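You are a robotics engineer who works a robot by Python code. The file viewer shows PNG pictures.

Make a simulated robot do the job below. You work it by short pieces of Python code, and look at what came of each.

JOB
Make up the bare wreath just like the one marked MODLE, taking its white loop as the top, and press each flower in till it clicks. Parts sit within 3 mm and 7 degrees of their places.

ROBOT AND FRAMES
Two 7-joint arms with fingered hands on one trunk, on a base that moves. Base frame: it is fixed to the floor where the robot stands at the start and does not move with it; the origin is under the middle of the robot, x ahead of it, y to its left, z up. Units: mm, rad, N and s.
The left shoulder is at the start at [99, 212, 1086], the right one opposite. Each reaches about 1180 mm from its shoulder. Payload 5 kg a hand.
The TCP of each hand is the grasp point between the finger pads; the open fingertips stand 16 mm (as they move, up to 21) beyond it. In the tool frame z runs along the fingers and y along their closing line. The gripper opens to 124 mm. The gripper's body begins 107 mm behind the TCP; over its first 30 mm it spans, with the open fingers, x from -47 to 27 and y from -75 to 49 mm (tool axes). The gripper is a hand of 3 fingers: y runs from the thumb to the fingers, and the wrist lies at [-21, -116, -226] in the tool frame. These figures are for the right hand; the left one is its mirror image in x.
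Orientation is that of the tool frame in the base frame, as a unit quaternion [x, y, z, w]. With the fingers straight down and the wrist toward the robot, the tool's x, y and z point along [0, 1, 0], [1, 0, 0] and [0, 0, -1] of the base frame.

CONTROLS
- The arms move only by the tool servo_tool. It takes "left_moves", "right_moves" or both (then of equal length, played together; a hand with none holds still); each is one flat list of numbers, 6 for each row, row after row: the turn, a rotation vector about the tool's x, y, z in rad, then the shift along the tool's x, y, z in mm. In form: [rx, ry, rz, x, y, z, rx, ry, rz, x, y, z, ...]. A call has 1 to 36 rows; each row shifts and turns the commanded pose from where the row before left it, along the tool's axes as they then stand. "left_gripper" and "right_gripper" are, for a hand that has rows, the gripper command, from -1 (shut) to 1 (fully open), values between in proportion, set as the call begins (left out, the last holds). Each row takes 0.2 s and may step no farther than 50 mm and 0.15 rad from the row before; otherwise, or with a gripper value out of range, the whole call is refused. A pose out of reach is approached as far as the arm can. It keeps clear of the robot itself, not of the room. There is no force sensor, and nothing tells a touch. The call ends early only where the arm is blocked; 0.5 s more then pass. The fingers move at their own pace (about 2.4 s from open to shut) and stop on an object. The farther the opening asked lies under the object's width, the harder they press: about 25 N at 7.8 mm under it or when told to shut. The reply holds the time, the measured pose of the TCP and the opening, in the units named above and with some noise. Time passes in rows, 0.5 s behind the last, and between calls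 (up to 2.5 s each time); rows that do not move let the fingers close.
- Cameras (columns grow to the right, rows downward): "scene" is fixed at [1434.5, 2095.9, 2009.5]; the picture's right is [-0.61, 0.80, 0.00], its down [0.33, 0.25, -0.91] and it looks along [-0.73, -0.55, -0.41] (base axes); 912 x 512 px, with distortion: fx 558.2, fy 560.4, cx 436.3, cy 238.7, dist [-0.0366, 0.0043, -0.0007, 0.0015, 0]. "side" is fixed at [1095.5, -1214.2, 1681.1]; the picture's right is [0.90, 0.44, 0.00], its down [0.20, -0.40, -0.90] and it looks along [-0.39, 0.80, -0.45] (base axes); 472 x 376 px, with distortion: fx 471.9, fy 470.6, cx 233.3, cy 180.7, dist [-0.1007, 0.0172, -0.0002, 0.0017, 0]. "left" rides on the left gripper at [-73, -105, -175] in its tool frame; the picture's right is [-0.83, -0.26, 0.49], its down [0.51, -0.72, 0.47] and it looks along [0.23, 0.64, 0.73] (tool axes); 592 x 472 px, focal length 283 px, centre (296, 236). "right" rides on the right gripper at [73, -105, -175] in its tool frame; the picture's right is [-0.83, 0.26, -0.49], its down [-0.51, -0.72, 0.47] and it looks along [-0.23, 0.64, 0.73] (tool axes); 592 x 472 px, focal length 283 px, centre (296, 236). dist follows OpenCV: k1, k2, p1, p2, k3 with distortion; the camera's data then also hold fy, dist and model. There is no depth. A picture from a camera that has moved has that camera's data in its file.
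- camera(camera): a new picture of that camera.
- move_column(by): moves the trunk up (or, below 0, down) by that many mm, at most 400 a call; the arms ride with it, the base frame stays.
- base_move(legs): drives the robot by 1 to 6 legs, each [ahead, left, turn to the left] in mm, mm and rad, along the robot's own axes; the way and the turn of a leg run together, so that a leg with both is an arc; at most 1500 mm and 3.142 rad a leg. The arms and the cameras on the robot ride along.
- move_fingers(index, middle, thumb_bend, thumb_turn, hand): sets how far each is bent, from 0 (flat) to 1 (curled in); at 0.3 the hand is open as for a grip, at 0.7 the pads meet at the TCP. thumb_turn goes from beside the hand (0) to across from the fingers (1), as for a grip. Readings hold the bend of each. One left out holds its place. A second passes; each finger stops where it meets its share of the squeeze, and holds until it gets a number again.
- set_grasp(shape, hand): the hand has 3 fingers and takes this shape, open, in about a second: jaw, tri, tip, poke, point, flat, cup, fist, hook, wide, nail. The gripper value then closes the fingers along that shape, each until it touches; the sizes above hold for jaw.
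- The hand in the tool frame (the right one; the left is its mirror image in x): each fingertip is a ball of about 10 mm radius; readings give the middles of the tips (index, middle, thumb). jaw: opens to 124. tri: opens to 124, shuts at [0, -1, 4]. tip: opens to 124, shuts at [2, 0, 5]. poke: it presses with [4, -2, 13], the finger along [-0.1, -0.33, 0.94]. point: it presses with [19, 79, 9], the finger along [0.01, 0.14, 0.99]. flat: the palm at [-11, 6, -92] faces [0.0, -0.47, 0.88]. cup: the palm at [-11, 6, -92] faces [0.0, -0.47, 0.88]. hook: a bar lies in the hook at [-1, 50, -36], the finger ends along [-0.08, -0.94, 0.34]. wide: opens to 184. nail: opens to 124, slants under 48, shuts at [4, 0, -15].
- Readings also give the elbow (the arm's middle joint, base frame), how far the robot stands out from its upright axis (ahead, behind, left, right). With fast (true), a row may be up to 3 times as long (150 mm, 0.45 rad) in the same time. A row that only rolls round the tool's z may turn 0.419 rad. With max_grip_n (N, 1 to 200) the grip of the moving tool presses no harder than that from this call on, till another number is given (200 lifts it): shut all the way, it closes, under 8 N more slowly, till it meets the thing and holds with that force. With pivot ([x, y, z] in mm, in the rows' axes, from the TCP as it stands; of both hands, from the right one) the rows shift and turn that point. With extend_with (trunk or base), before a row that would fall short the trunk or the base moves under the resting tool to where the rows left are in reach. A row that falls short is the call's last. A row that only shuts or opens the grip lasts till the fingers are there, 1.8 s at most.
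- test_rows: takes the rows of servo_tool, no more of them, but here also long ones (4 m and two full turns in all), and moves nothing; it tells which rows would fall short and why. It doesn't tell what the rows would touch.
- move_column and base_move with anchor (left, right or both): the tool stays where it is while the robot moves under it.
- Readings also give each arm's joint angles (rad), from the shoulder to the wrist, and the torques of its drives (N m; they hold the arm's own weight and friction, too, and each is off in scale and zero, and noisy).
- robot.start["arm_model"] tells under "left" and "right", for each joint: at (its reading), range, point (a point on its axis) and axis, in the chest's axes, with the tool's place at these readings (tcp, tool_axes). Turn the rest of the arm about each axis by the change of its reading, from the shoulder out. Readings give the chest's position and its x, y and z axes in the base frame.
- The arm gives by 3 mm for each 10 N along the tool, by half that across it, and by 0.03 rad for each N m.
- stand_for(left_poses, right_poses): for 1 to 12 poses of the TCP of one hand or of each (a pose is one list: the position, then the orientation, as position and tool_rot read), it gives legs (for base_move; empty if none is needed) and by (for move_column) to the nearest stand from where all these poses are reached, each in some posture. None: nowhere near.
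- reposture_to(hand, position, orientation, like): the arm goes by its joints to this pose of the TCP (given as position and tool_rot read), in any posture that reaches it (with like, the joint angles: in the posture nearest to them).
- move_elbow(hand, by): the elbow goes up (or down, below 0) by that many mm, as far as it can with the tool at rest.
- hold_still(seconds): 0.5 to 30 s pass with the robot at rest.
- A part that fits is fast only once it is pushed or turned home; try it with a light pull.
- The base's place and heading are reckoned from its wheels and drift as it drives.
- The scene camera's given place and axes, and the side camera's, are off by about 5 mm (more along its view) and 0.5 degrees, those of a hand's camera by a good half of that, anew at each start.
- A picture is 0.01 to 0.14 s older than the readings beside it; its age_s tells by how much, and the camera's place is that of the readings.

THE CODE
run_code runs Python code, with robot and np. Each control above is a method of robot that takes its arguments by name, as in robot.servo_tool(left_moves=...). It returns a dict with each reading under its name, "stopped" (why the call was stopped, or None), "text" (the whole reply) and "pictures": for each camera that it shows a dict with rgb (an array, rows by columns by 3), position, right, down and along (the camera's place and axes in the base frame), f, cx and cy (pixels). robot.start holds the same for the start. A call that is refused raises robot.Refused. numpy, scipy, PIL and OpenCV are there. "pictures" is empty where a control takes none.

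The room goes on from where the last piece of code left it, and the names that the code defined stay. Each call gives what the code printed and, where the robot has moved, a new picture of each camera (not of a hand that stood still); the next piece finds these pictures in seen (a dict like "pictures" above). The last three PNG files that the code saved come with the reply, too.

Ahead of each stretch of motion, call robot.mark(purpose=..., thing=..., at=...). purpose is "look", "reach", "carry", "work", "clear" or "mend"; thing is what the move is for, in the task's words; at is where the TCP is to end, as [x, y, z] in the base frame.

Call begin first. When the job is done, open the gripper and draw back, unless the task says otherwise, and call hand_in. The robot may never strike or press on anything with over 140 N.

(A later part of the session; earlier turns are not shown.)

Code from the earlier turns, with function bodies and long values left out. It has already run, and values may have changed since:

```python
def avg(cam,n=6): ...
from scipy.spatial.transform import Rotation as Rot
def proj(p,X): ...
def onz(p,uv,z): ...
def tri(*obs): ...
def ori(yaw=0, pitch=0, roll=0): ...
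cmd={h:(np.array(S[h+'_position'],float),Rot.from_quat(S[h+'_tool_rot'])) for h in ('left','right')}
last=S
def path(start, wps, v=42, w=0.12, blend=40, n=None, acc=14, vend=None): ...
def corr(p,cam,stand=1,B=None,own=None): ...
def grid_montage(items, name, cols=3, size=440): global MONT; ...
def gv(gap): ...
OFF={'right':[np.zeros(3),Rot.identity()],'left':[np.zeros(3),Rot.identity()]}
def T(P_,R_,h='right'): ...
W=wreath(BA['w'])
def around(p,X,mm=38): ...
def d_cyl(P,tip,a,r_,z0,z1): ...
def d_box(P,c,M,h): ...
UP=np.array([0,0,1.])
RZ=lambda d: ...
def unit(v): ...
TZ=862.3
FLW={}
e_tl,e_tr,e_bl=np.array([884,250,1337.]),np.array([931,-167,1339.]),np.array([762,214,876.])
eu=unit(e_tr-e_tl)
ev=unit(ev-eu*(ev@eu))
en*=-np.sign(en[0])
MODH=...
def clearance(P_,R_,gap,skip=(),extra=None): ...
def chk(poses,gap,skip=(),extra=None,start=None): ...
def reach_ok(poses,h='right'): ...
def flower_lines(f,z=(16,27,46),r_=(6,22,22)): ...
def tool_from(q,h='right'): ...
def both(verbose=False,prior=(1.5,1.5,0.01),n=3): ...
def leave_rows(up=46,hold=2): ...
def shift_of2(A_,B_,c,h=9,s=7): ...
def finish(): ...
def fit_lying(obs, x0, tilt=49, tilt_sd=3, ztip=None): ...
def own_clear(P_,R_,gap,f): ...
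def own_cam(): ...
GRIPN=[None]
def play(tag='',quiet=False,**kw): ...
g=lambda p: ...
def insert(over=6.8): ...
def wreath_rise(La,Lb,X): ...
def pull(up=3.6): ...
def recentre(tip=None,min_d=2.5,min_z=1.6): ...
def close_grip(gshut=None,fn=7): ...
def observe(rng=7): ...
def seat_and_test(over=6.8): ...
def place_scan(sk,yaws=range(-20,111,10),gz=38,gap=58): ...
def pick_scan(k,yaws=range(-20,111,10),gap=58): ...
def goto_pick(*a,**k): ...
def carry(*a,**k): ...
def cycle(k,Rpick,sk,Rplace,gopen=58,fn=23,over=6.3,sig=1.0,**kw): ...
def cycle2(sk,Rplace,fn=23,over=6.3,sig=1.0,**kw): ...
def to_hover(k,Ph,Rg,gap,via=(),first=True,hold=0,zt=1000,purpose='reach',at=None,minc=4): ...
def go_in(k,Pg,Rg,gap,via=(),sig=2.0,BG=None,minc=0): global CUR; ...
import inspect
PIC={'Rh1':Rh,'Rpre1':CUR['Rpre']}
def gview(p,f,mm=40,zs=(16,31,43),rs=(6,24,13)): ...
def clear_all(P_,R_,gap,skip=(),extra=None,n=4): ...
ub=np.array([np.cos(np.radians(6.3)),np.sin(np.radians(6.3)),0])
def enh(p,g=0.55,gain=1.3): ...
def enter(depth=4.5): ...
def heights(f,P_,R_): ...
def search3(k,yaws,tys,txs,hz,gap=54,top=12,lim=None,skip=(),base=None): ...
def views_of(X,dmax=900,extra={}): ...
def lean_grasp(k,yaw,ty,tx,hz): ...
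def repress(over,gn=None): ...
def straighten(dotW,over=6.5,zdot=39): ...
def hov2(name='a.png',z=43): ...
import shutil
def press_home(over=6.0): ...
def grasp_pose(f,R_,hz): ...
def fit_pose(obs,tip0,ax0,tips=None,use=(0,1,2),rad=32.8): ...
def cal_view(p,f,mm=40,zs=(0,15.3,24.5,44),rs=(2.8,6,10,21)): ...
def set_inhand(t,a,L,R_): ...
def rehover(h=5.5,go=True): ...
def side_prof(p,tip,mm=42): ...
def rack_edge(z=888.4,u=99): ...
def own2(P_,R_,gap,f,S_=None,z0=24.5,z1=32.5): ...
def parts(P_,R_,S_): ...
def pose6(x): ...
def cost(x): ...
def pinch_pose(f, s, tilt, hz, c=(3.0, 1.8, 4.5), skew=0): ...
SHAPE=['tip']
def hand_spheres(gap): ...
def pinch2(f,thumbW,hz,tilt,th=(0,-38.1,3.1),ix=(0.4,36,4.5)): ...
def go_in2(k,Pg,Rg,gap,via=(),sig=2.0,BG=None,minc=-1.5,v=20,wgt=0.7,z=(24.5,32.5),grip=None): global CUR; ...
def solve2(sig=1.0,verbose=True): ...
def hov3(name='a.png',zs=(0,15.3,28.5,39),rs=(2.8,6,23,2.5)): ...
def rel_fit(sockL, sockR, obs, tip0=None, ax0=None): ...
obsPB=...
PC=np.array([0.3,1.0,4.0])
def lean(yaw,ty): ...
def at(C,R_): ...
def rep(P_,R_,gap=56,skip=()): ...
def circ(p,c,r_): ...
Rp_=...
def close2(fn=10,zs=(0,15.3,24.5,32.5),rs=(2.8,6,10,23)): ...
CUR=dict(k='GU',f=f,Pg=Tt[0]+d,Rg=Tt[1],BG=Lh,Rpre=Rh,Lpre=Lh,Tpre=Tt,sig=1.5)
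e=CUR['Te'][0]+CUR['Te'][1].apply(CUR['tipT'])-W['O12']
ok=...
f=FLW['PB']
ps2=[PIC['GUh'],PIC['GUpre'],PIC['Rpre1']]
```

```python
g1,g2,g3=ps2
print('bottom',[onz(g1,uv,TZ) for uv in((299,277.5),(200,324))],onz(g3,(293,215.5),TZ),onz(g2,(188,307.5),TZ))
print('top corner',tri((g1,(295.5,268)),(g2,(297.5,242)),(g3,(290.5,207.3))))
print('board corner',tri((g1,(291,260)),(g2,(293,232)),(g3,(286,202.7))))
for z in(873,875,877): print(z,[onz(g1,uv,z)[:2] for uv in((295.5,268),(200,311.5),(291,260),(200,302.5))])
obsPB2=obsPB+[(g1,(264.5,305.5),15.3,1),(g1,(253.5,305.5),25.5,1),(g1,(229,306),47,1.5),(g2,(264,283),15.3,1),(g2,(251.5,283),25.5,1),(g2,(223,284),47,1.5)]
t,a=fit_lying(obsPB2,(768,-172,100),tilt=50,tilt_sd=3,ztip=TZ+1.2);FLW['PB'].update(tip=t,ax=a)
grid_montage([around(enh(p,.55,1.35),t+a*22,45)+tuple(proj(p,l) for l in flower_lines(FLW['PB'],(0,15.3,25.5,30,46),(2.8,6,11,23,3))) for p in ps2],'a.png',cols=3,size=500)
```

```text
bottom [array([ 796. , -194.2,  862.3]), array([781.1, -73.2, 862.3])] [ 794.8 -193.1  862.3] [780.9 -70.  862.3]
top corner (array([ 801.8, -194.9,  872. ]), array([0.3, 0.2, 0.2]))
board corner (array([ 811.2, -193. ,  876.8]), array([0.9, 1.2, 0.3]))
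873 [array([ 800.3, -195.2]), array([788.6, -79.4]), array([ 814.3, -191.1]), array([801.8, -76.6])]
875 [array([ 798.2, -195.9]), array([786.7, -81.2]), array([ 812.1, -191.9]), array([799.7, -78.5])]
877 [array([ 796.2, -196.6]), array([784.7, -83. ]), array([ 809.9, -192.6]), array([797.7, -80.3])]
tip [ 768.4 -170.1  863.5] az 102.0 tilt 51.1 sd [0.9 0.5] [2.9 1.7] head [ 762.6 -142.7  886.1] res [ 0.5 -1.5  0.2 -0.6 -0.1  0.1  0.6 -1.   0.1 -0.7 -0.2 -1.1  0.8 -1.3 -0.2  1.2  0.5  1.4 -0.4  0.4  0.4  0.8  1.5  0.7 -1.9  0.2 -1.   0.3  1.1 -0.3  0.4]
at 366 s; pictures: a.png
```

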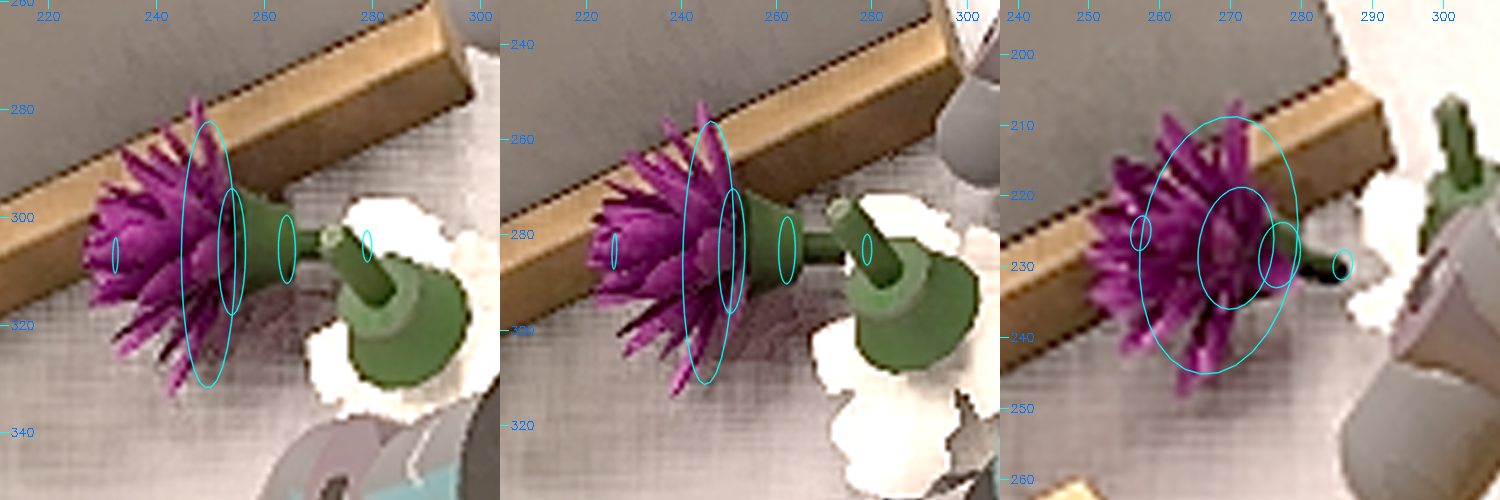

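```python
def parts2(P_,R_,S_):
    P=P_+R_.apply(S_[:,:3]);r_=S_[:,3]
    bd=((P-np.array([810.6,-192.8,876.8]))@en-r_).min()
    ld=(d_box(P,np.array([788.2,-133,869.55])+ub*40,RZ(6.7),np.array([40,61,7.25]))-r_).min()
    tb=(P[:,2]-TZ-r_).min();md=(np.min([d_cyl(P,h,en,25,-45,5) for h in MODH],0)-r_).min()
    return bd,ld,tb,md
def hs_real(gap):
    S_=hand_spheres(gap).copy();m=(S_[:,1]>20)&(S_[:,2]>-30)&(S_[:,0]>-5);S_[m,3]=np.minimum(S_[m,3],10.0);S_[0,3]=9.5;return S_
f=FLW['PB']
def poseP(x): return pinch_pose(f,0,0,0)[0],None
def pinchPB(s,tilt,hz,dy,sk=0):
    a=f['ax'];h=unit(np.cross(a,UP));u=np.cross(a,h);u*=np.sign(u[2])
    y=h*np.cos(np.radians(s))+u*np.sin(np.radians(s));y=unit(y+a*np.radians(sk));zu=unit(UP-y*y[2]);side=unit(a-zu*(a@zu)-y*(a@y))
    z=-(zu*np.cos(np.radians(tilt))+side*np.sin(np.radians(tilt)));R_=Rot.from_matrix(np.c_[np.cross(y,z),y,z])*Rot.from_euler('x',-1.2,degrees=True)
    return f['tip']+a*hz-R_.apply([0.3,dy,3.9]),R_
for s in(14,17,20):
  for tl in(0,8):
    for gap,dy in((52,1.2),(54,2.4)):
        P_,R_=pinchPB(s,tl,32.5,dy);S_=hs_real(gap)
        tp=P_+R_.apply([[0.4,32,4.6],[0,-34,3.2]])
        print(s,tl,gap,dy,np.round(parts2(P_,R_,S_),1),'own %.1f'%own2(P_,R_,gap,f,S_,z0=27,z1=39),(tp-f['tip'])@f['ax'])
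```

```text
14 0 52 1.2 [0.1 3.9 2.8 8.6] own 0.8 [32.5 32.2]
14 0 54 2.4 [0.4 3.8 2.4 9. ] own 0.6 [32.5 32.2]
14 8 52 1.2 [-0.2  3.8  2.9  1.6] own 0.8 [32.5 32.3]
14 8 54 2.4 [0.1 3.8 2.4 2.1] own 0.6 [32.5 32.3]
17 0 52 1.2 [1.6 5.2 1.4 9.2] own 0.8 [32.5 32.2]
17 0 54 2.4 [1.9 5.1 0.8 9.6] own 0.6 [32.5 32.2]
17 8 52 1.2 [1.2 5.2 1.4 2.1] own 0.8 [32.5 32.3]
17 8 54 2.4 [1.5 5.1 0.9 2.6] own 0.6 [32.5 32.3]
20 0 52 1.2 [ 3.2  6.5 -0.1 10.2] own 0.8 [32.5 32.2]
20 0 54 2.4 [ 3.4  6.4 -0.7 10.8] own 0.6 [32.5 32.2]
20 8 52 1.2 [ 2.7  6.4 -0.   2.8] own 0.8 [32.5 32.3]
20 8 54 2.4 [ 2.9  6.4 -0.7  3.5] own 0.6 [32.5 32.3]
at 366 s; pictures: none, as the robot has not moved
```

```python
_cl=clearance
def clearance(P_,R_,gap,skip=(),extra=None):
    c=_cl(P_,R_,gap,tuple(skip)+('easel foot',)+(('easel',) if P_[1]<-90 and P_[2]<1000 else ()),extra)
    S_=hs_real(gap) if SHAPE[0]=='tip' else hand_spheres(gap)
    if extra is not None: S_=np.vstack([S_,extra])
    P=P_+R_.apply(S_[:,:3]);r_=S_[:,3];out=[c]
    if 'ledge' not in skip: out.append((float((d_box(P,np.array([771.3,11,869.55])+ub*80,RZ(6.7),np.array([80,206,7.25]))-r_).min()),'ledge'))
    if 'board' not in skip: out.append((float((d_box(P,np.array([810.6,-192.8,876.8])-eu*205+ev*238-en*4,np.c_[eu,ev,en],np.array([205,238,4]))-r_).min()),'board'))
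    return min(out)
for tl in(0,-5,-10):
    Pg,Rg=pinchPB(17,tl,32.5,1.0)
    print(tl,clear_all(Pg,Rg,54,skip=('PB',)))
    for d in((0,0,20),(0,-4,42),(-6,-10,42),(-40,-15,80)): print('    ',d,clear_all(Pg+d,Rg,54,skip=('PB',),n=2),'own %.1f'%own2(Pg+d,Rg,54,f,hs_real(54),27,39))
print(rep(Pg,Rg,54,skip=('PB',)))
```

```text
0 [(0.7, 'board'), (1.2, 'table'), (5.5, 'ledge'), (9.1, 'model')]
     (0, 0, 20) [(-0.7, 'model'), (5.9, 'board')] own 3.2
     (0, -4, 42) [(0.4, 'model'), (12.1, 'board')] own 15.3
     (-6, -10, 42) [(7.3, 'model'), (18.5, 'board')] own 20.0
     (-40, -15, 80) [(20.0, 'model'), (61.6, 'board')] own 56.9
-5 [(0.8, 'board'), (1.1, 'table'), (5.5, 'ledge'), (15.6, 'model')]
     (0, 0, 20) [(6.1, 'board'), (7.1, 'model')] own 3.2
     (0, -4, 42) [(7.9, 'model'), (12.3, 'board')] own 15.3
     (-6, -10, 42) [(14.6, 'model'), (18.7, 'board')] own 20.0
     (-40, -15, 80) [(23.5, 'model'), (61.8, 'board')] own 56.9
-10 [(1.0, 'board'), (1.1, 'table'), (5.5, 'ledge'), (23.1, 'model')]
     (0, 0, 20) [(6.2, 'board'), (15.5, 'model')] own 3.2
     (0, -4, 42) [(12.4, 'board'), (15.5, 'model')] own 15.3
     (-6, -10, 42) [(18.8, 'board'), (21.6, 'model')] own 20.0
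     (-40, -15, 80) [(26.9, 'model'), (61.9, 'board')] own 56.9
[(1.0, 'board'), (1.1, 'table'), (5.5, 'ledge')] ik 0.0 mg 0.61 elbow [ 177. -349. 1108.] q [ 2.4  1.2 -1.8  1.6  1.3 -0.6  0.6]
at 366 s; pictures: none, as the robot has not moved
```

```python
Pg,Rg=pinchPB(17,-9,32.5,1.0)
Ph=Pg+np.array([-4,-6,40.])
via=[(np.array([660,150,995.]),ori(8)),(Ph+np.array([-62,-4,45.]),Rg)]
pre,top=leave_rows(max(990-cmd['right'][0][2],40),2);st=pre[-1]
pr=pre+path(st,[top]+via+[T(Ph,Rg)],blend=30,acc=24,vend=12)
c=chk(pr[len(pre):],58,start=st);print(len(pr),c)
if c[0]>9:
    finish()
    res=to_hover('PB',Ph,Rg,58,via=via,hold=2,zt=990,at=Pg)
    if res:
        Lh,Rh=res;PIC['PBh']=Rh;f=FLW['PB']
        ed=[np.array([810.6,-192.8,876.8])-eu*s for s in np.linspace(0,120,12)];lf=[np.array([795.5,-193.6,TZ])-eu*s*[1.06,1,0] for s in np.linspace(0,120,12)]
        grid_montage([cal_view(enh(Rh,.6,1.3),f,55,(0,15.3,25.5,30,46),(2.8,6,11,23,3))+(proj(Rh,ed),proj(Rh,lf)),around(enh(Rh,.6,1.3),f['tip']+f['ax']*22,55)],'a.png',cols=2,size=640)
```

```text
28 (15.1, 'board', 23)
PB rows 28 leave (12.6, 'I1', 0) clear (13.2, 'O12', 0) True flower px [[289.0, 334.0], [269.0, 314.0]]
right at [ 760.5 -155.2  923.7] err [ 1.9 -2.5 -4.2] rot err(base,deg) [0.75, -0.96, -0.04] gap 58.4 t 373.1 stopped None
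[171.1, -353.7, 1067.4] [2.075, 1.21, -1.367, 1.607, 1.283, -0.759, 0.515]
 wreath [577.4 552.5] 6.81 moved [-1.5  0.5]
at 373 s; pictures: scene, right, side, a.png
```

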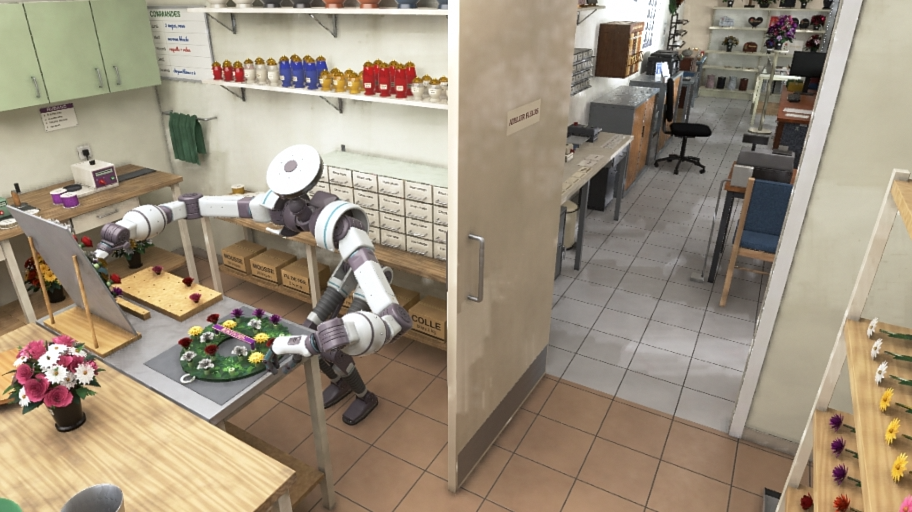

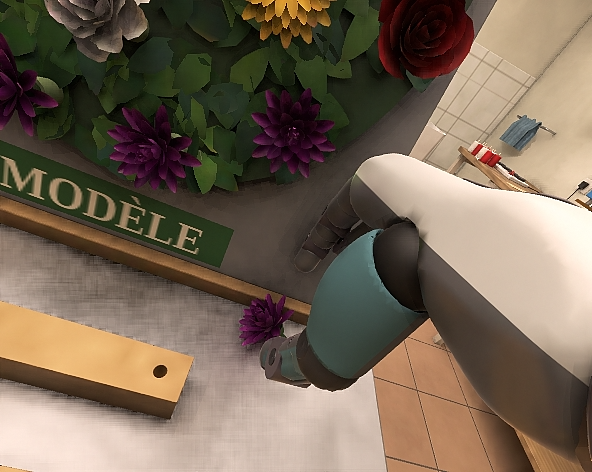

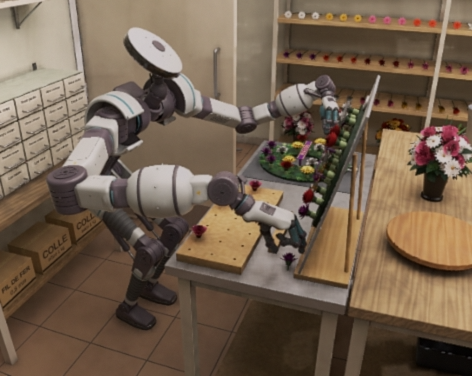

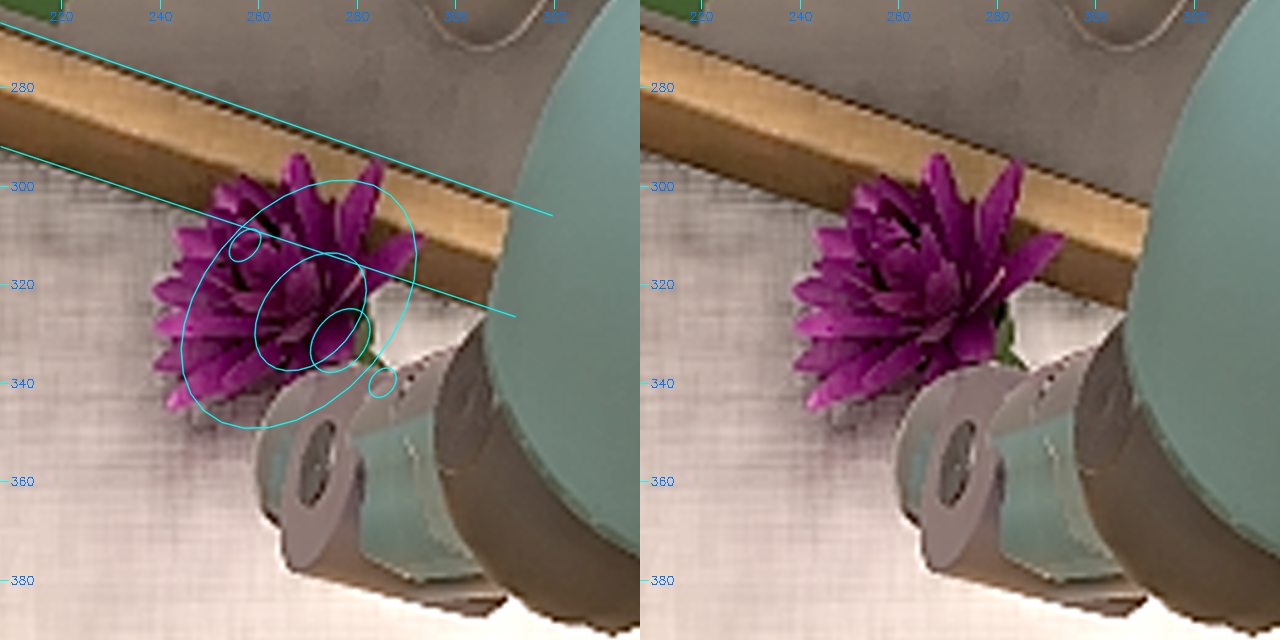

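```python
Lh,Rh=both(n=5);Tt=tool_from(Rh);print('settled offset',Tt[0]-cmd['right'][0],np.degrees((Tt[1]*cmd['right'][1].inv()).as_rotvec()),shift_of2(PIC['PBh'],Rh,(240,290),20))
for uv in((210,269.5),(240,280.3),(308,304.7)): X=onz(Rh,uv,876.8);print('board foot',X,(X-[810.6,-192.8,876.8])@en)
for uv in((210,293.3),(230,300),(304,324.6)): X=onz(Rh,uv,TZ);print('ledge foot',X,(X-[795.5,-193.6,TZ])@ub)
obsPB3=obsPB2+[(Rh,(257,307.7),49,1.0),(Rh,(282.5,337),6,1.0),(Rh,(277,330.5),15.3,1.5)]
t,a=fit_lying(obsPB3,(768,-172,100),tilt=50,tilt_sd=3,ztip=TZ+1.2);FLW['PB'].update(tip=t,ax=a);f=FLW['PB']
for s in(17,19,21):
    P_,R_=pinchPB(s,-9,32.5,1.2);S_=hs_real(54);print(s,np.round(parts2(P_,R_,S_),1),'own',[round(own2(P_+UP*z,R_,54,f,S_,27,39),1) for z in(0,4,8,12,18)])
```

```text
wreath [577.3 552.5] 6.82 moved [-0.  0.]
settled offset [ 0.7 -2.  -4.1] [ 0.8 -0.8  0.1] [-0.  0.]
board foot [795.6 -82.3 876.8] 2.6162260941106195
board foot [ 798.5 -111.1  876.8] 2.858376783407648
board foot [ 805.8 -180.7  876.8] 3.3492987834117014
ledge foot [782.7 -91.7 862.3] -1.5058542253189888
ledge foot [ 784.9 -110.6  862.3] -1.439254823395994
ledge foot [ 793.6 -185.1  862.3] -0.9619047305484311
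tip [ 768.  -170.2  863.5] az 100.1 tilt 50.4 sd [0.7 0.4] [1.9 1.1] head [ 763.1 -142.9  886.5] res [ 0.7 -1.4  0.3 -0.5 -0.1  0.2  0.5 -1.3  0.1 -1.   0.  -1.3  0.9 -1.5 -0.3  1.1  0.6  1.4 -0.3  0.3  0.4  0.4  1.5  0.  -1.8  0.1 -1.  -0.1  1.1 -1.1 -1.
  1.1 -0.6 -0.2 -0.2  0.5  0.1]
17 [ 0.9  5.7  1.5 21.8] own [1.8, 2.8, 2.4, 2.1, 2.8]
19 [ 2.1  6.6  0.5 22.3] own [1.8, 2.8, 2.1, 1.8, 2.4]
21 [ 3.2  7.5 -0.4 23. ] own [1.8, 2.7, 1.9, 1.4, 1.9]
at 373 s; pictures: none, as the robot has not moved
```

```python
Pg,Rg=pinchPB(19,-9,32.5,1.2);Pg=Pg-ub*0.5
def goto_rel(P_,R_,Tt,n=None,via=(),v=16,tag='',wrot=1.0,**kw):
    # command so that the measured tool (Tt) ends at P_,R_
    c0=cmd['right'];off=Tt[0]-c0[0];Q=Rot.from_rotvec((Tt[1]*c0[1].inv()).as_rotvec()*wrot).inv()
    pr=path(c0,[(p-off,Q*r_) for p,r_ in via]+[(P_-off,Q*R_)],v=v,acc=7,vend=4,blend=6,n=n)
    return play(tag,quiet=True,right=pr,**kw)
r=goto_rel(Pg+UP*11+ub*0.7,Rg,Tt,tag='near PB',wrot=0.7,right_gripper=gv(54))
Lh,Rh=both(n=4);Tt=tool_from(Rh);print(Tt[0]-Pg,np.degrees((Tt[1]*Rg.inv()).as_rotvec()),r['right_fingertips'],r['right_finger_gap'],Tt[0]-cmd['right'][0])
tips=(Tt[0]+Tt[1].apply(r['right_fingertips']))[[0,2]]
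grid_montage([cal_view(enh(Rh,.6,1.3),f,55,(0,15.3,25.5,30,49),(2.8,6,11,23,3))+(proj(Rh,ed),proj(Rh,lf),proj(Rh,tips))],'a.png',cols=1,size=640)
```

```text
wreath [578.1 551.8] 6.83 moved [ 0.8 -0.7]
[ 0.4  3.6 13.3] [-0.3  0.3 -0. ] [[-0.2, 35.2, 4.6], [-12.3, -3.7, -57.4], [-0.5, -38.4, 2.4]] 53.5 [ 0.4  1.5 -1.8]
at 374 s; pictures: scene, right, side, a.png
```

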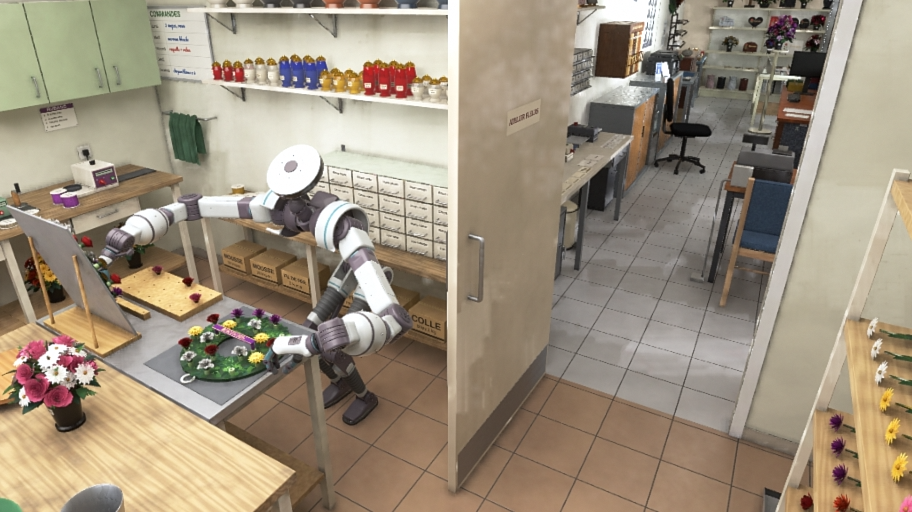

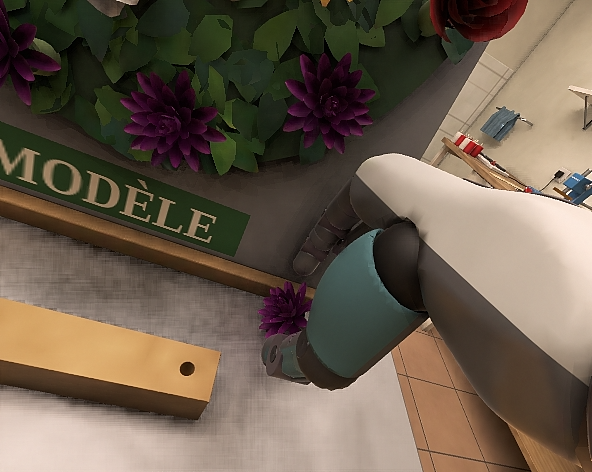

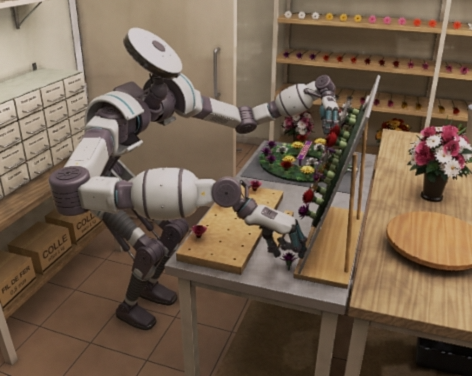

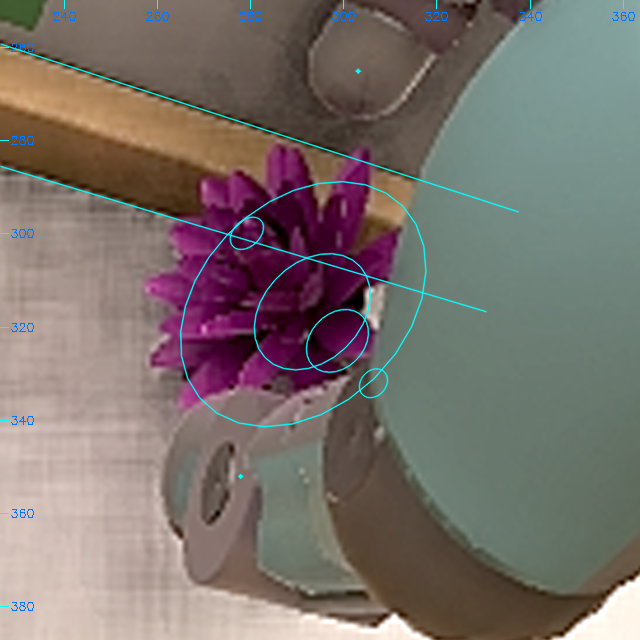

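```python
r=goto_rel(Pg+np.array([0,-0.6,0.3]),Rg,Tt,via=[(Pg+np.array([0.3,-0.6,8.]),Rg)],v=8,tag='at PB',wrot=0.7)
L,R_=both(n=4);Tt=tool_from(R_);print(Tt[0]-Pg,np.degrees((Tt[1]*Rg.inv()).as_rotvec()),r['right_fingertips'],Tt[0]-cmd['right'][0])
tips=(Tt[0]+Tt[1].apply(r['right_fingertips']))[[0,2]];print(tips,(tips-f['tip'])@f['ax'],'centre in tool',Tt[1].inv().apply(f['tip']+32.5*f['ax']-Tt[0]))
CUR=dict(k='PB',f=f,Pg=Pg,Rg=Rg,BG=L,Rpre=R_,Lpre=L,Tpre=Tt,sig=1.5)
grid_montage([cal_view(enh(R_,.6,1.3),f,55,(0,15.3,25.5,30,49),(2.8,6,11,23,3))+(proj(R_,ed),proj(R_,lf),proj(R_,tips))],'a.png',cols=1,size=640)
```

```text
wreath [578.9 551.8] 6.90 moved [0.8 0. ]
[-1.  -1.6  3.2] [ 0.2 -0.5  0. ] [[-0.2, 34.3, 5.3], [-12.3, -3.7, -57.4], [-0.5, -38.4, 2.4]] [-0.6  0.6  1.1]
[[ 794.3 -148.9  895.3]
 [ 723.7 -146.5  877.8]] [32.9 33. ] centre in tool [1.4 1.6 7.6]
at 376 s; pictures: scene, right, side, a.png
```

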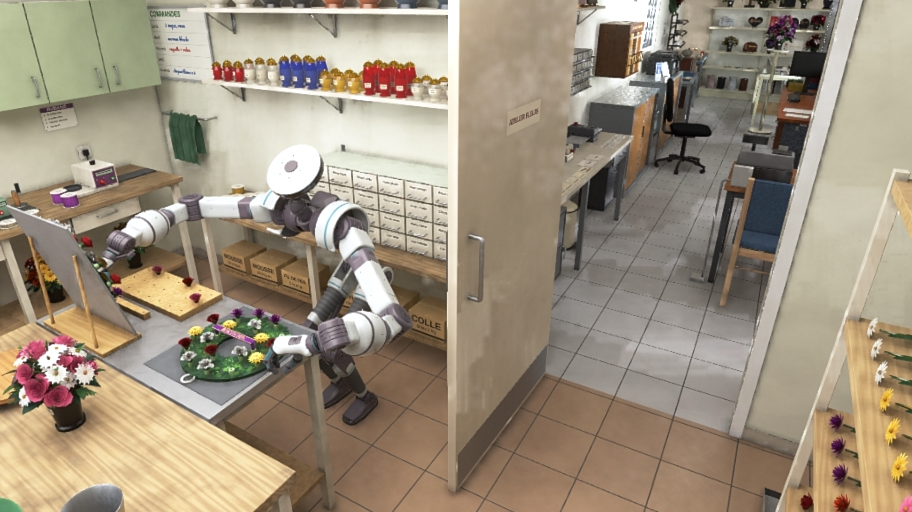

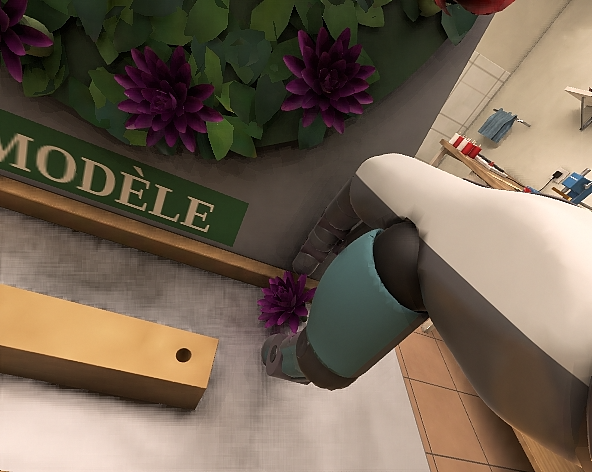

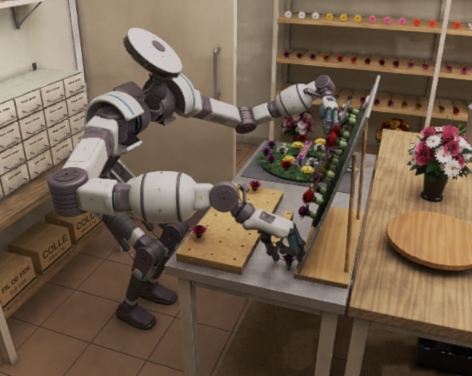

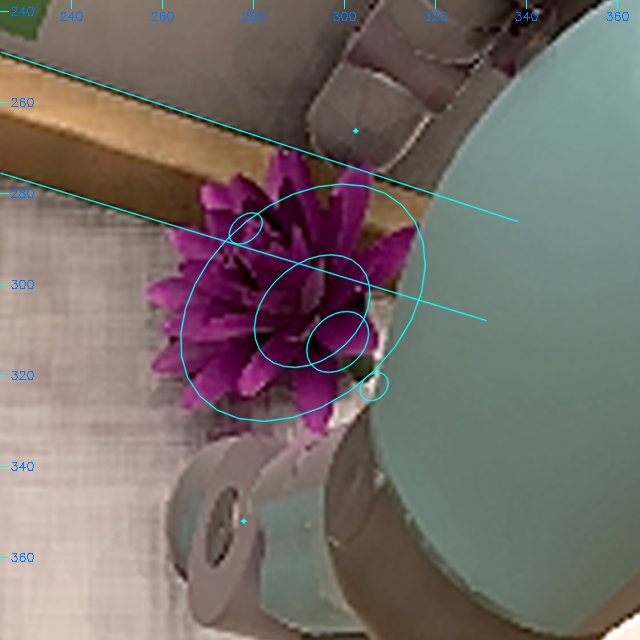

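```python
print(close2(zs=(0,15.3,25.5,30,49),rs=(2.8,6,11,23,3)))
Tt=CUR['Tg'];print(Tt[0]-Pg,Tt[0]-cmd['right'][0],'centre in tool',CUR['tip0']+32.5*CUR['ax0'])
```

```text
wreath [578.4 551.6] 6.84 moved [-0.5 -0.2]
47.8 [[0.3, 31.7, 5.2], [-12.7, -5.1, -64.9], [-0.6, -34.2, 2.8]] span 65.9 heights [32.6 32.2] shift [ 0.7 -0.1] 376.9
True
[ 1.1 -2.1  3.2] [1.5 0.1 1.1] centre in tool [ 1.9 -0.4  7.1]
at 377 s; pictures: scene, right, side, a.png
```

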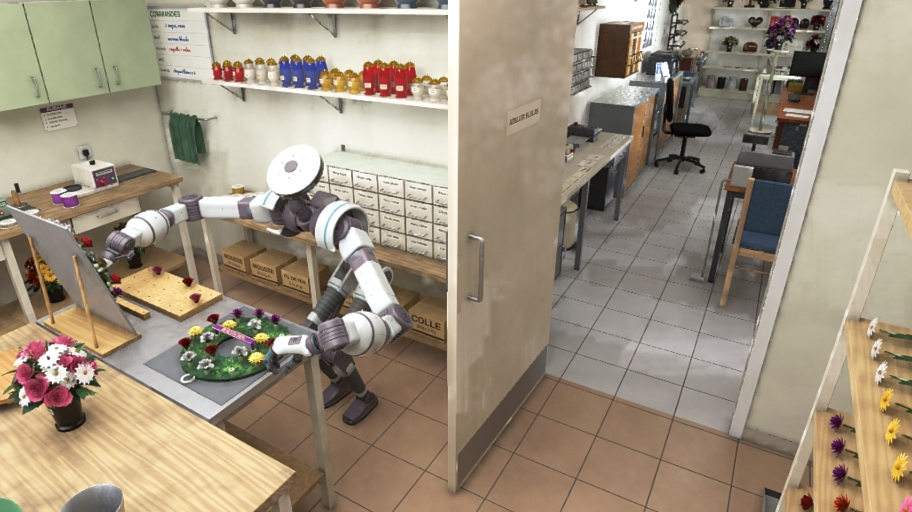

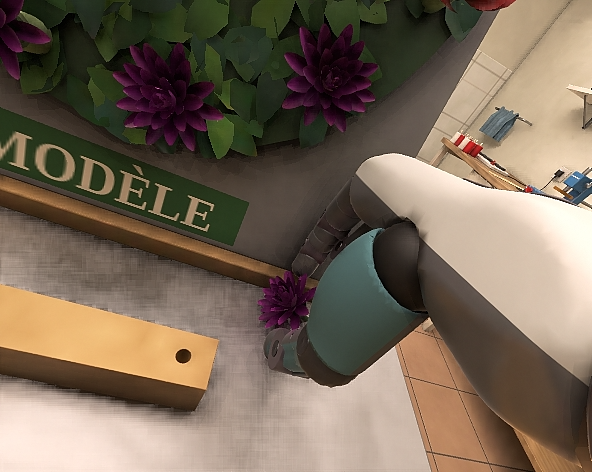

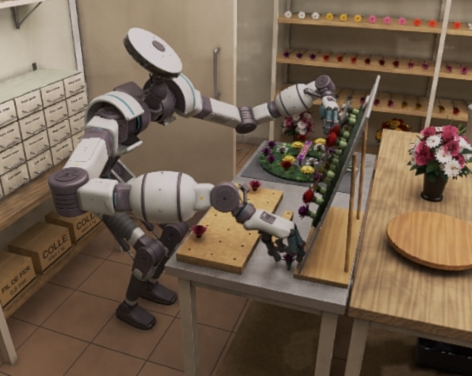

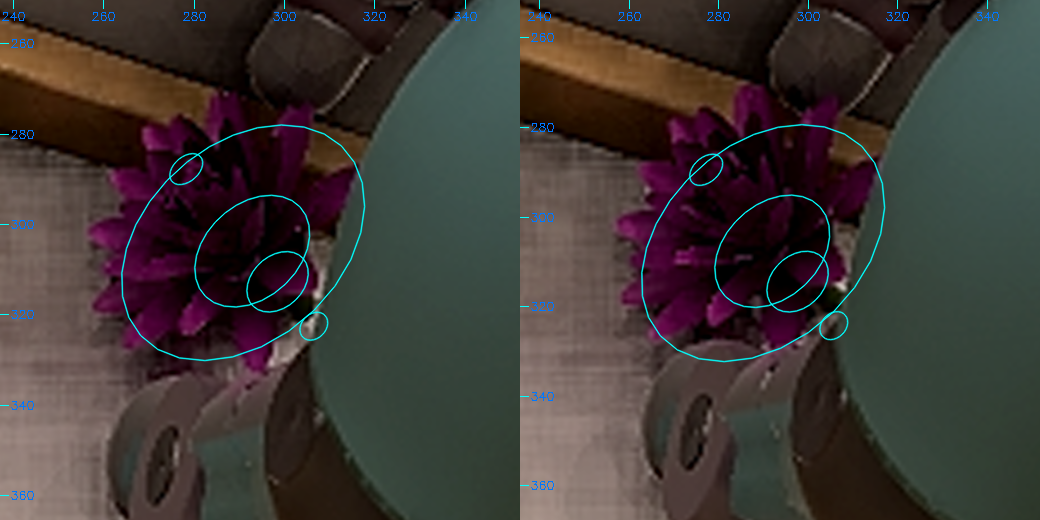

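```python
CUR['tipT'],CUR['axT']=CUR['tip0'].copy(),CUR['ax0'].copy();CT=CUR['tipT']+32.5*CUR['axT']
Tt=CUR['Tg'];a=Tt[1].apply(CUR['axT']);c0=cmd['right']
best=min(np.arange(-30,30,.25),key=lambda s:abs((Rot.from_rotvec(a*np.radians(s))*Tt[1]).apply([0,1,.02])[2]))
R1=Rot.from_rotvec(a*np.radians(best))*Tt[1];az=np.degrees(np.arctan2(a[1],a[0]));RL=Rot.from_euler('z',178-az,degrees=True)*R1
CL=np.array([730,-172,(Tt[0]+Tt[1].apply(CT))[2]]);PLy=CL-RL.apply(CT);print(best,az,RL.apply(CUR['axT']),RL.apply([0,1,0]),CL)
OFF['right'][0]=np.array([0.8,0,-0.3])
pre=[(c0[0]+d,c0[1]) for d in(np.array([-1,0,3.]),np.array([-5,-1,8.]))]
Rm=c0[1]*Rot.from_rotvec((c0[1].inv()*RL).as_rotvec()*0.2)
pr=pre+path(pre[-1],[(c0[0]+np.array([-18,-6,11.]),Rm),T(PLy+UP*8,RL),T(PLy+UP*0.3,RL)],blend=8,acc=16,vend=4)
hl=np.array([np.r_[CUR['tipT']+CUR['axT']*z,r_] for z,r_ in((3,2),(9,3),(20,9),(32.5,18))])
print(len(pr),[round(clearance(*p,47,skip=('PB',))[0],1) for p in pr],chk(pr[3:-2],47,skip=('PB',),extra=hl,start=pr[2]));ok=reach_ok(pr)
if ok:
    robot.mark(purpose='carry',thing='purple flower (turn it away from the easel)',at=PLy.tolist())
    r=play('lay down',right=pr);print(r['right_fingertips'],r['right_joint angles'])
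    L,R_=both(n=3);Tt=tool_from(R_);fl=dict(col='purple',tip=Tt[0]+Tt[1].apply(CUR['tipT']),ax=Tt[1].apply(CUR['axT']));print(fl,shift_of2(CUR['Rgrip'],R_,(282,300),12))
    grid_montage([cal_view(enh(p,.6,1.3),g,50,(0,15.3,25.5,30,49),(2.8,6,11,23,3)) for p,g in((CUR['Rgrip'],f),(R_,fl))],'a.png',cols=2,size=520)
```

```text
19.5 100.07691844149697 [-0.8  0.   0.6] [0. 1. 0.] [ 730.  -172.   884.2]
22 [6.7, 11.7, 12.2, 13.4, 14.9, 16.1, 16.5, 17.0, 17.5, 18.0, 18.4, 19.1, 18.1, 15.5, 13.5, 12.1, 11.1, 10.6, 10.3, 10.6, 11.0, 11.3] (8.7, 'table', 16)
right at [ 733.9 -171.1  891.7] err [1.9 0.8 0.1] rot err(base,deg) [0.18, -0.23, 0.22] gap 47.5 t 381.7 stopped None
[[0.1, 32.5, 5.2], [-11.9, -4.5, -70.1], [-0.1, -32.8, 3.2]] [2.135, 0.742, -1.295, 0.654, 2.033, -1.796, -1.489]
 wreath [578.3 551.7] 6.85 moved [-0.1  0.1]
{'col': 'purple', 'tip': array([ 755.3, -172.5,  863. ]), 'ax': array([-0.8,  0. ,  0.6])} [-0.9  6.3]
at 382 s; pictures: scene, right, side, a.png
```

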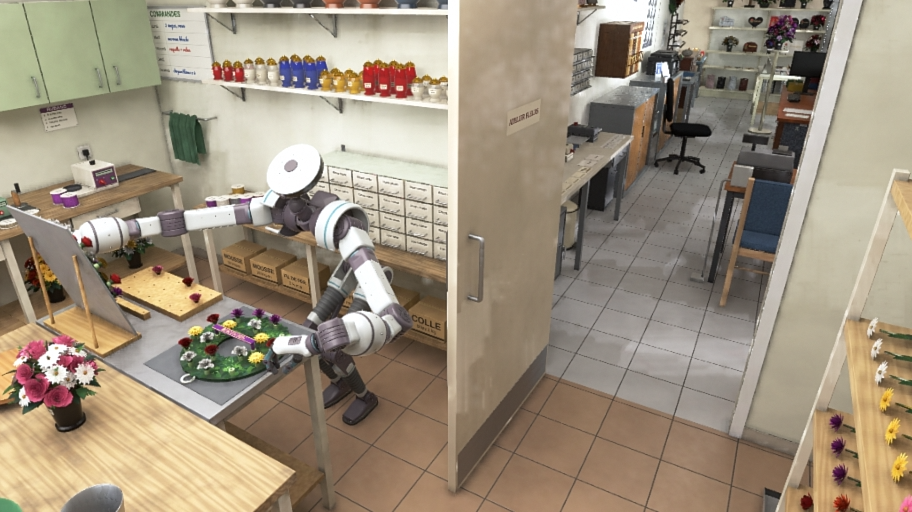

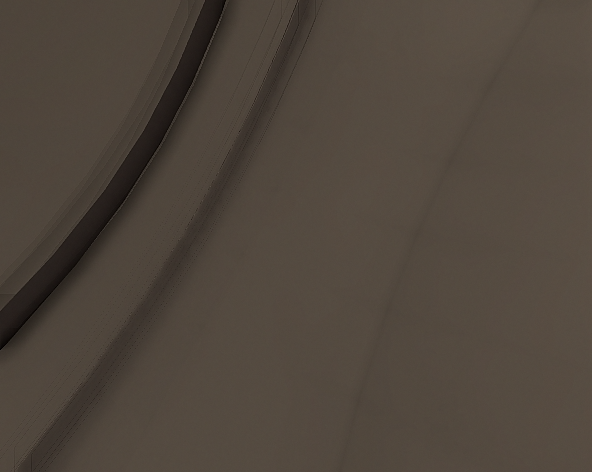

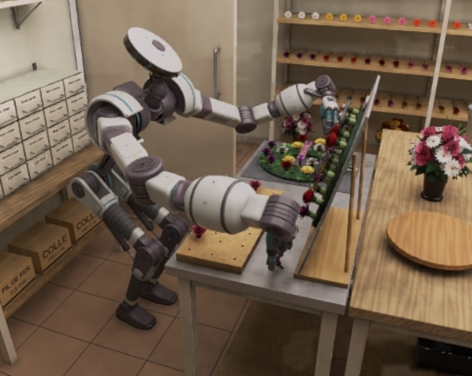

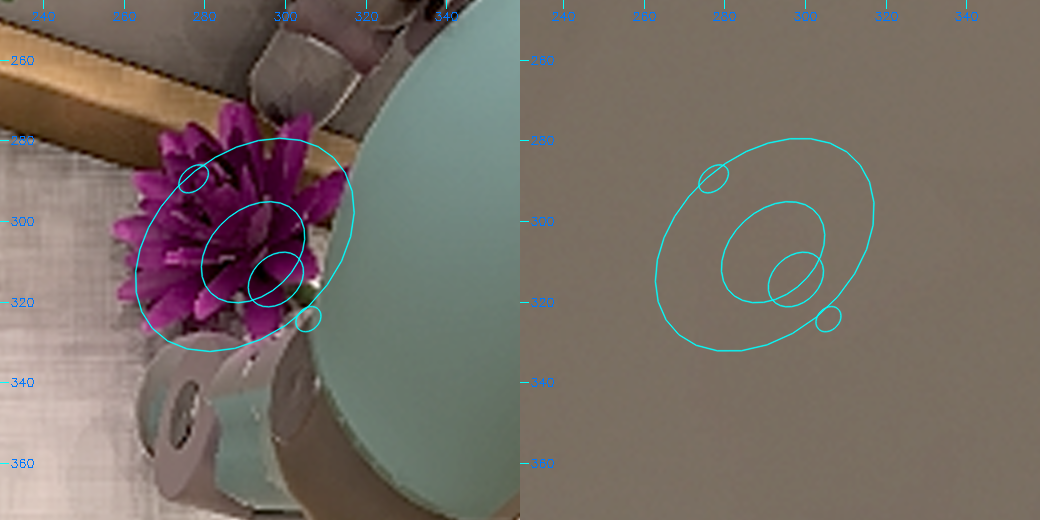

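```python
FLW['PB']=fl;f=fl;t,a=f['tip'],f['ax']
s5=corr(avg('side',6),'side',stand=0)
r=play('open',quiet=True,right=[cmd['right']],right_gripper=gv(60));print(r['right_fingertips'])
s6=corr(avg('side',6),'side',stand=0)
az=np.degrees(np.arctan2(a[1],a[0]));tl=np.degrees(np.arccos(a[2]));CC=t+a*32.5
RC_=lean(az-90,-(tl+7));Pg,Rg=at(CC,RC_);print(az,tl,CC,rep(Pg,Rg,60,skip=('PB',)))
c0=cmd['right'];off0=Tt[0]-c0[0];C0=Tt[0]+Tt[1].apply(PC)
n=12;s_=(1-np.cos(np.pi*np.arange(1,n+1)/n))/2*0.55+0.45*np.arange(1,n+1)/n
rv=(c0[1].inv()*RC_).as_rotvec();pr=[]
for s in s_:
    Rk=c0[1]*Rot.from_rotvec(rv*s);Ck=C0+(CC-C0)*s+UP*2*np.sin(np.pi*s);pr.append((Ck-Rk.apply(PC)-off0*(1-s)-s*np.array([0.8,0,-0.8]),Rk))
print('max step',np.linalg.norm(rv)*np.diff(np.r_[0,s_]).max(),chk(pr,60,skip=('PB',)),[round(own2(*p,60,f,z0=26,z1=40),1) for p in pr])
ok=reach_ok(pr)
grid_montage([cal_view(enh(p,.7,1.1),f,60,(0,25.5,30),(2.8,11,23)) for p in(s5,s6)],'b.png',cols=2,size=450)
if ok and chk(pr,60,skip=('PB',))[0]>3:
    robot.mark(purpose='reach',thing='purple flower',at=Pg.tolist())
    r=play('swing over',right=pr);print(r['right_elbow'],r['right_joint angles'])
    Lh,Rh=both(n=4);Tt=tool_from(Rh);print(Tt[0]-Pg,((Tt[0]+Tt[1].apply(r['right_fingertips'])-t)@a)[[0,2]])
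    s7=corr(avg('side',8),'side',stand=0)
    grid_montage([cal_view(enh(p,.6,1.3),f,45,(0,15.3,25.5,30,49),(2.8,6,11,23,3)) for p in(Rh,s7)],'a.png',cols=2,size=600)
```

```text
[[0.4, 40.4, 4.8], [-11.6, -5.2, -59.7], [-0.3, -39.9, 2.5]]
178.38197521034172 50.55185097981426 [ 730.2 -171.8  883.7] [(3.7, 'bar'), (8.1, 'rack'), (10.4, 'table')] ik 0.0 mg 0.50 elbow [ 114. -374. 1072.] q [ 2.1  1.3 -1.6  1.6  2.4 -0.5 -2.1]
max step 0.12334132282562293 (4.1, 'bar', 11) [5.7, 5.8, 5.9, 5.9, 5.8, 5.7, 5.5, 5.3, 5.2, 5.1, 5.0, 5.0]
right at [ 727.2 -172.   885.7] err [ 1.   0.7 -1.2] rot err(base,deg) [0.16, -0.35, -0.12] gap 60.3 t 386.0 stopped None
[112.8, -372.8, 1030.9] [1.719, 1.321, -1.112, 1.63, 2.169, -0.588, -2.018]
 wreath [577.9 551.7] 6.80 moved [-0.4 -0. ]
[-0.1 -0.2 -0.6] [31.3 33.9]
at 386 s; pictures: scene, right, side, b.png, a.png
```

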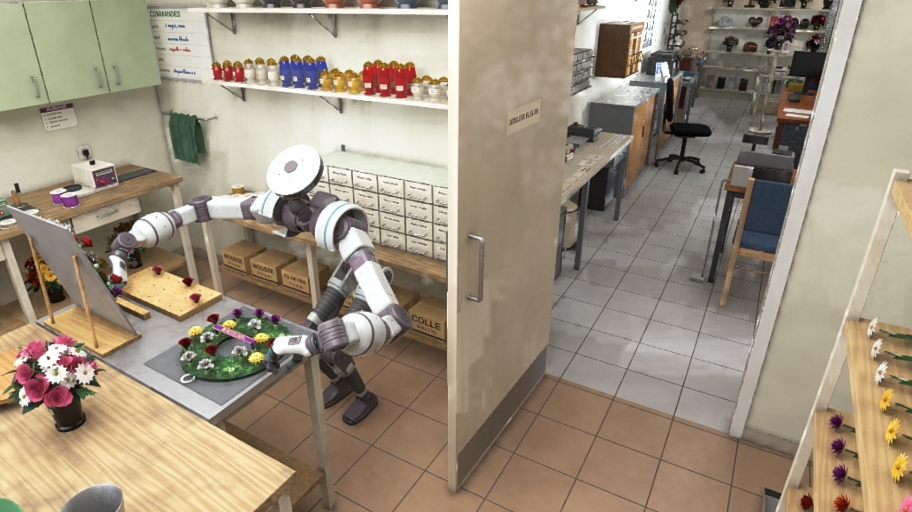

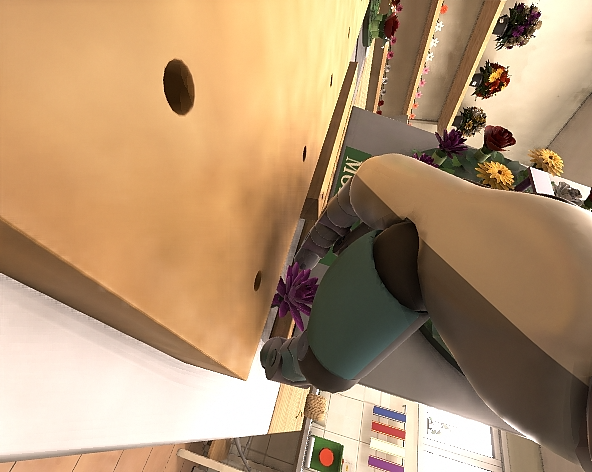

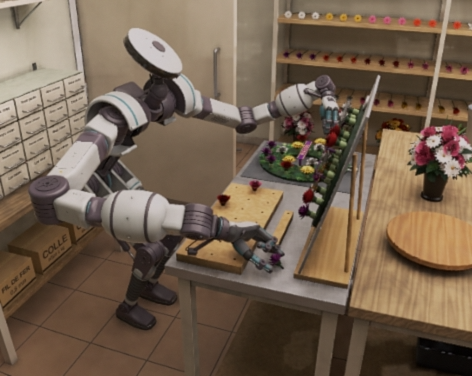

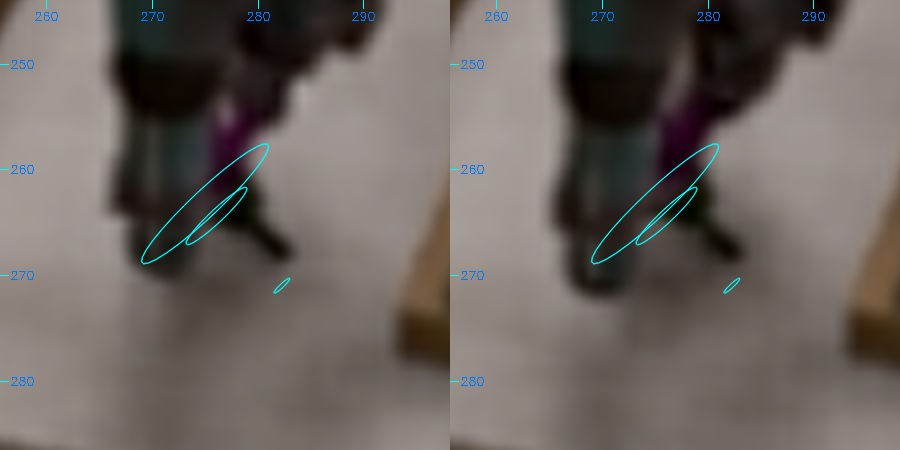

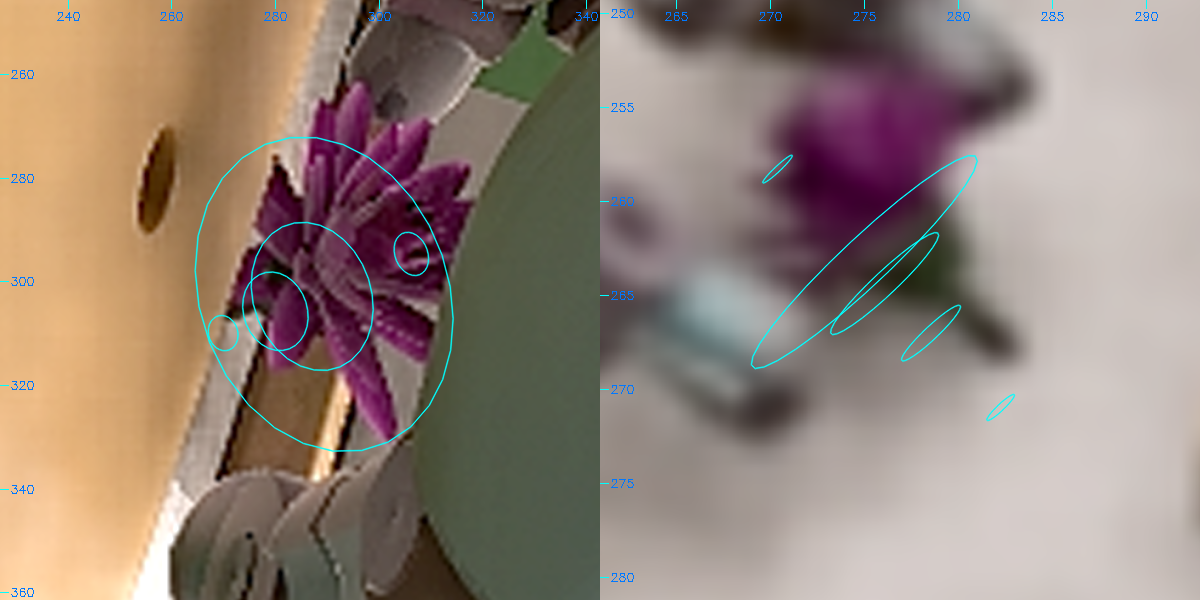

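```python
R9=avg('right',10);Rz=dict(Rh);Rz['rgb']=R9['rgb']
grid_montage([(enh(Rz,.45,1.4),(292,297),36),(enh(PIC['PAh'],.45,1.4),(272,318),30)],'a.png',cols=2,size=800)
```

```text
at 386 s; pictures: a.png
```

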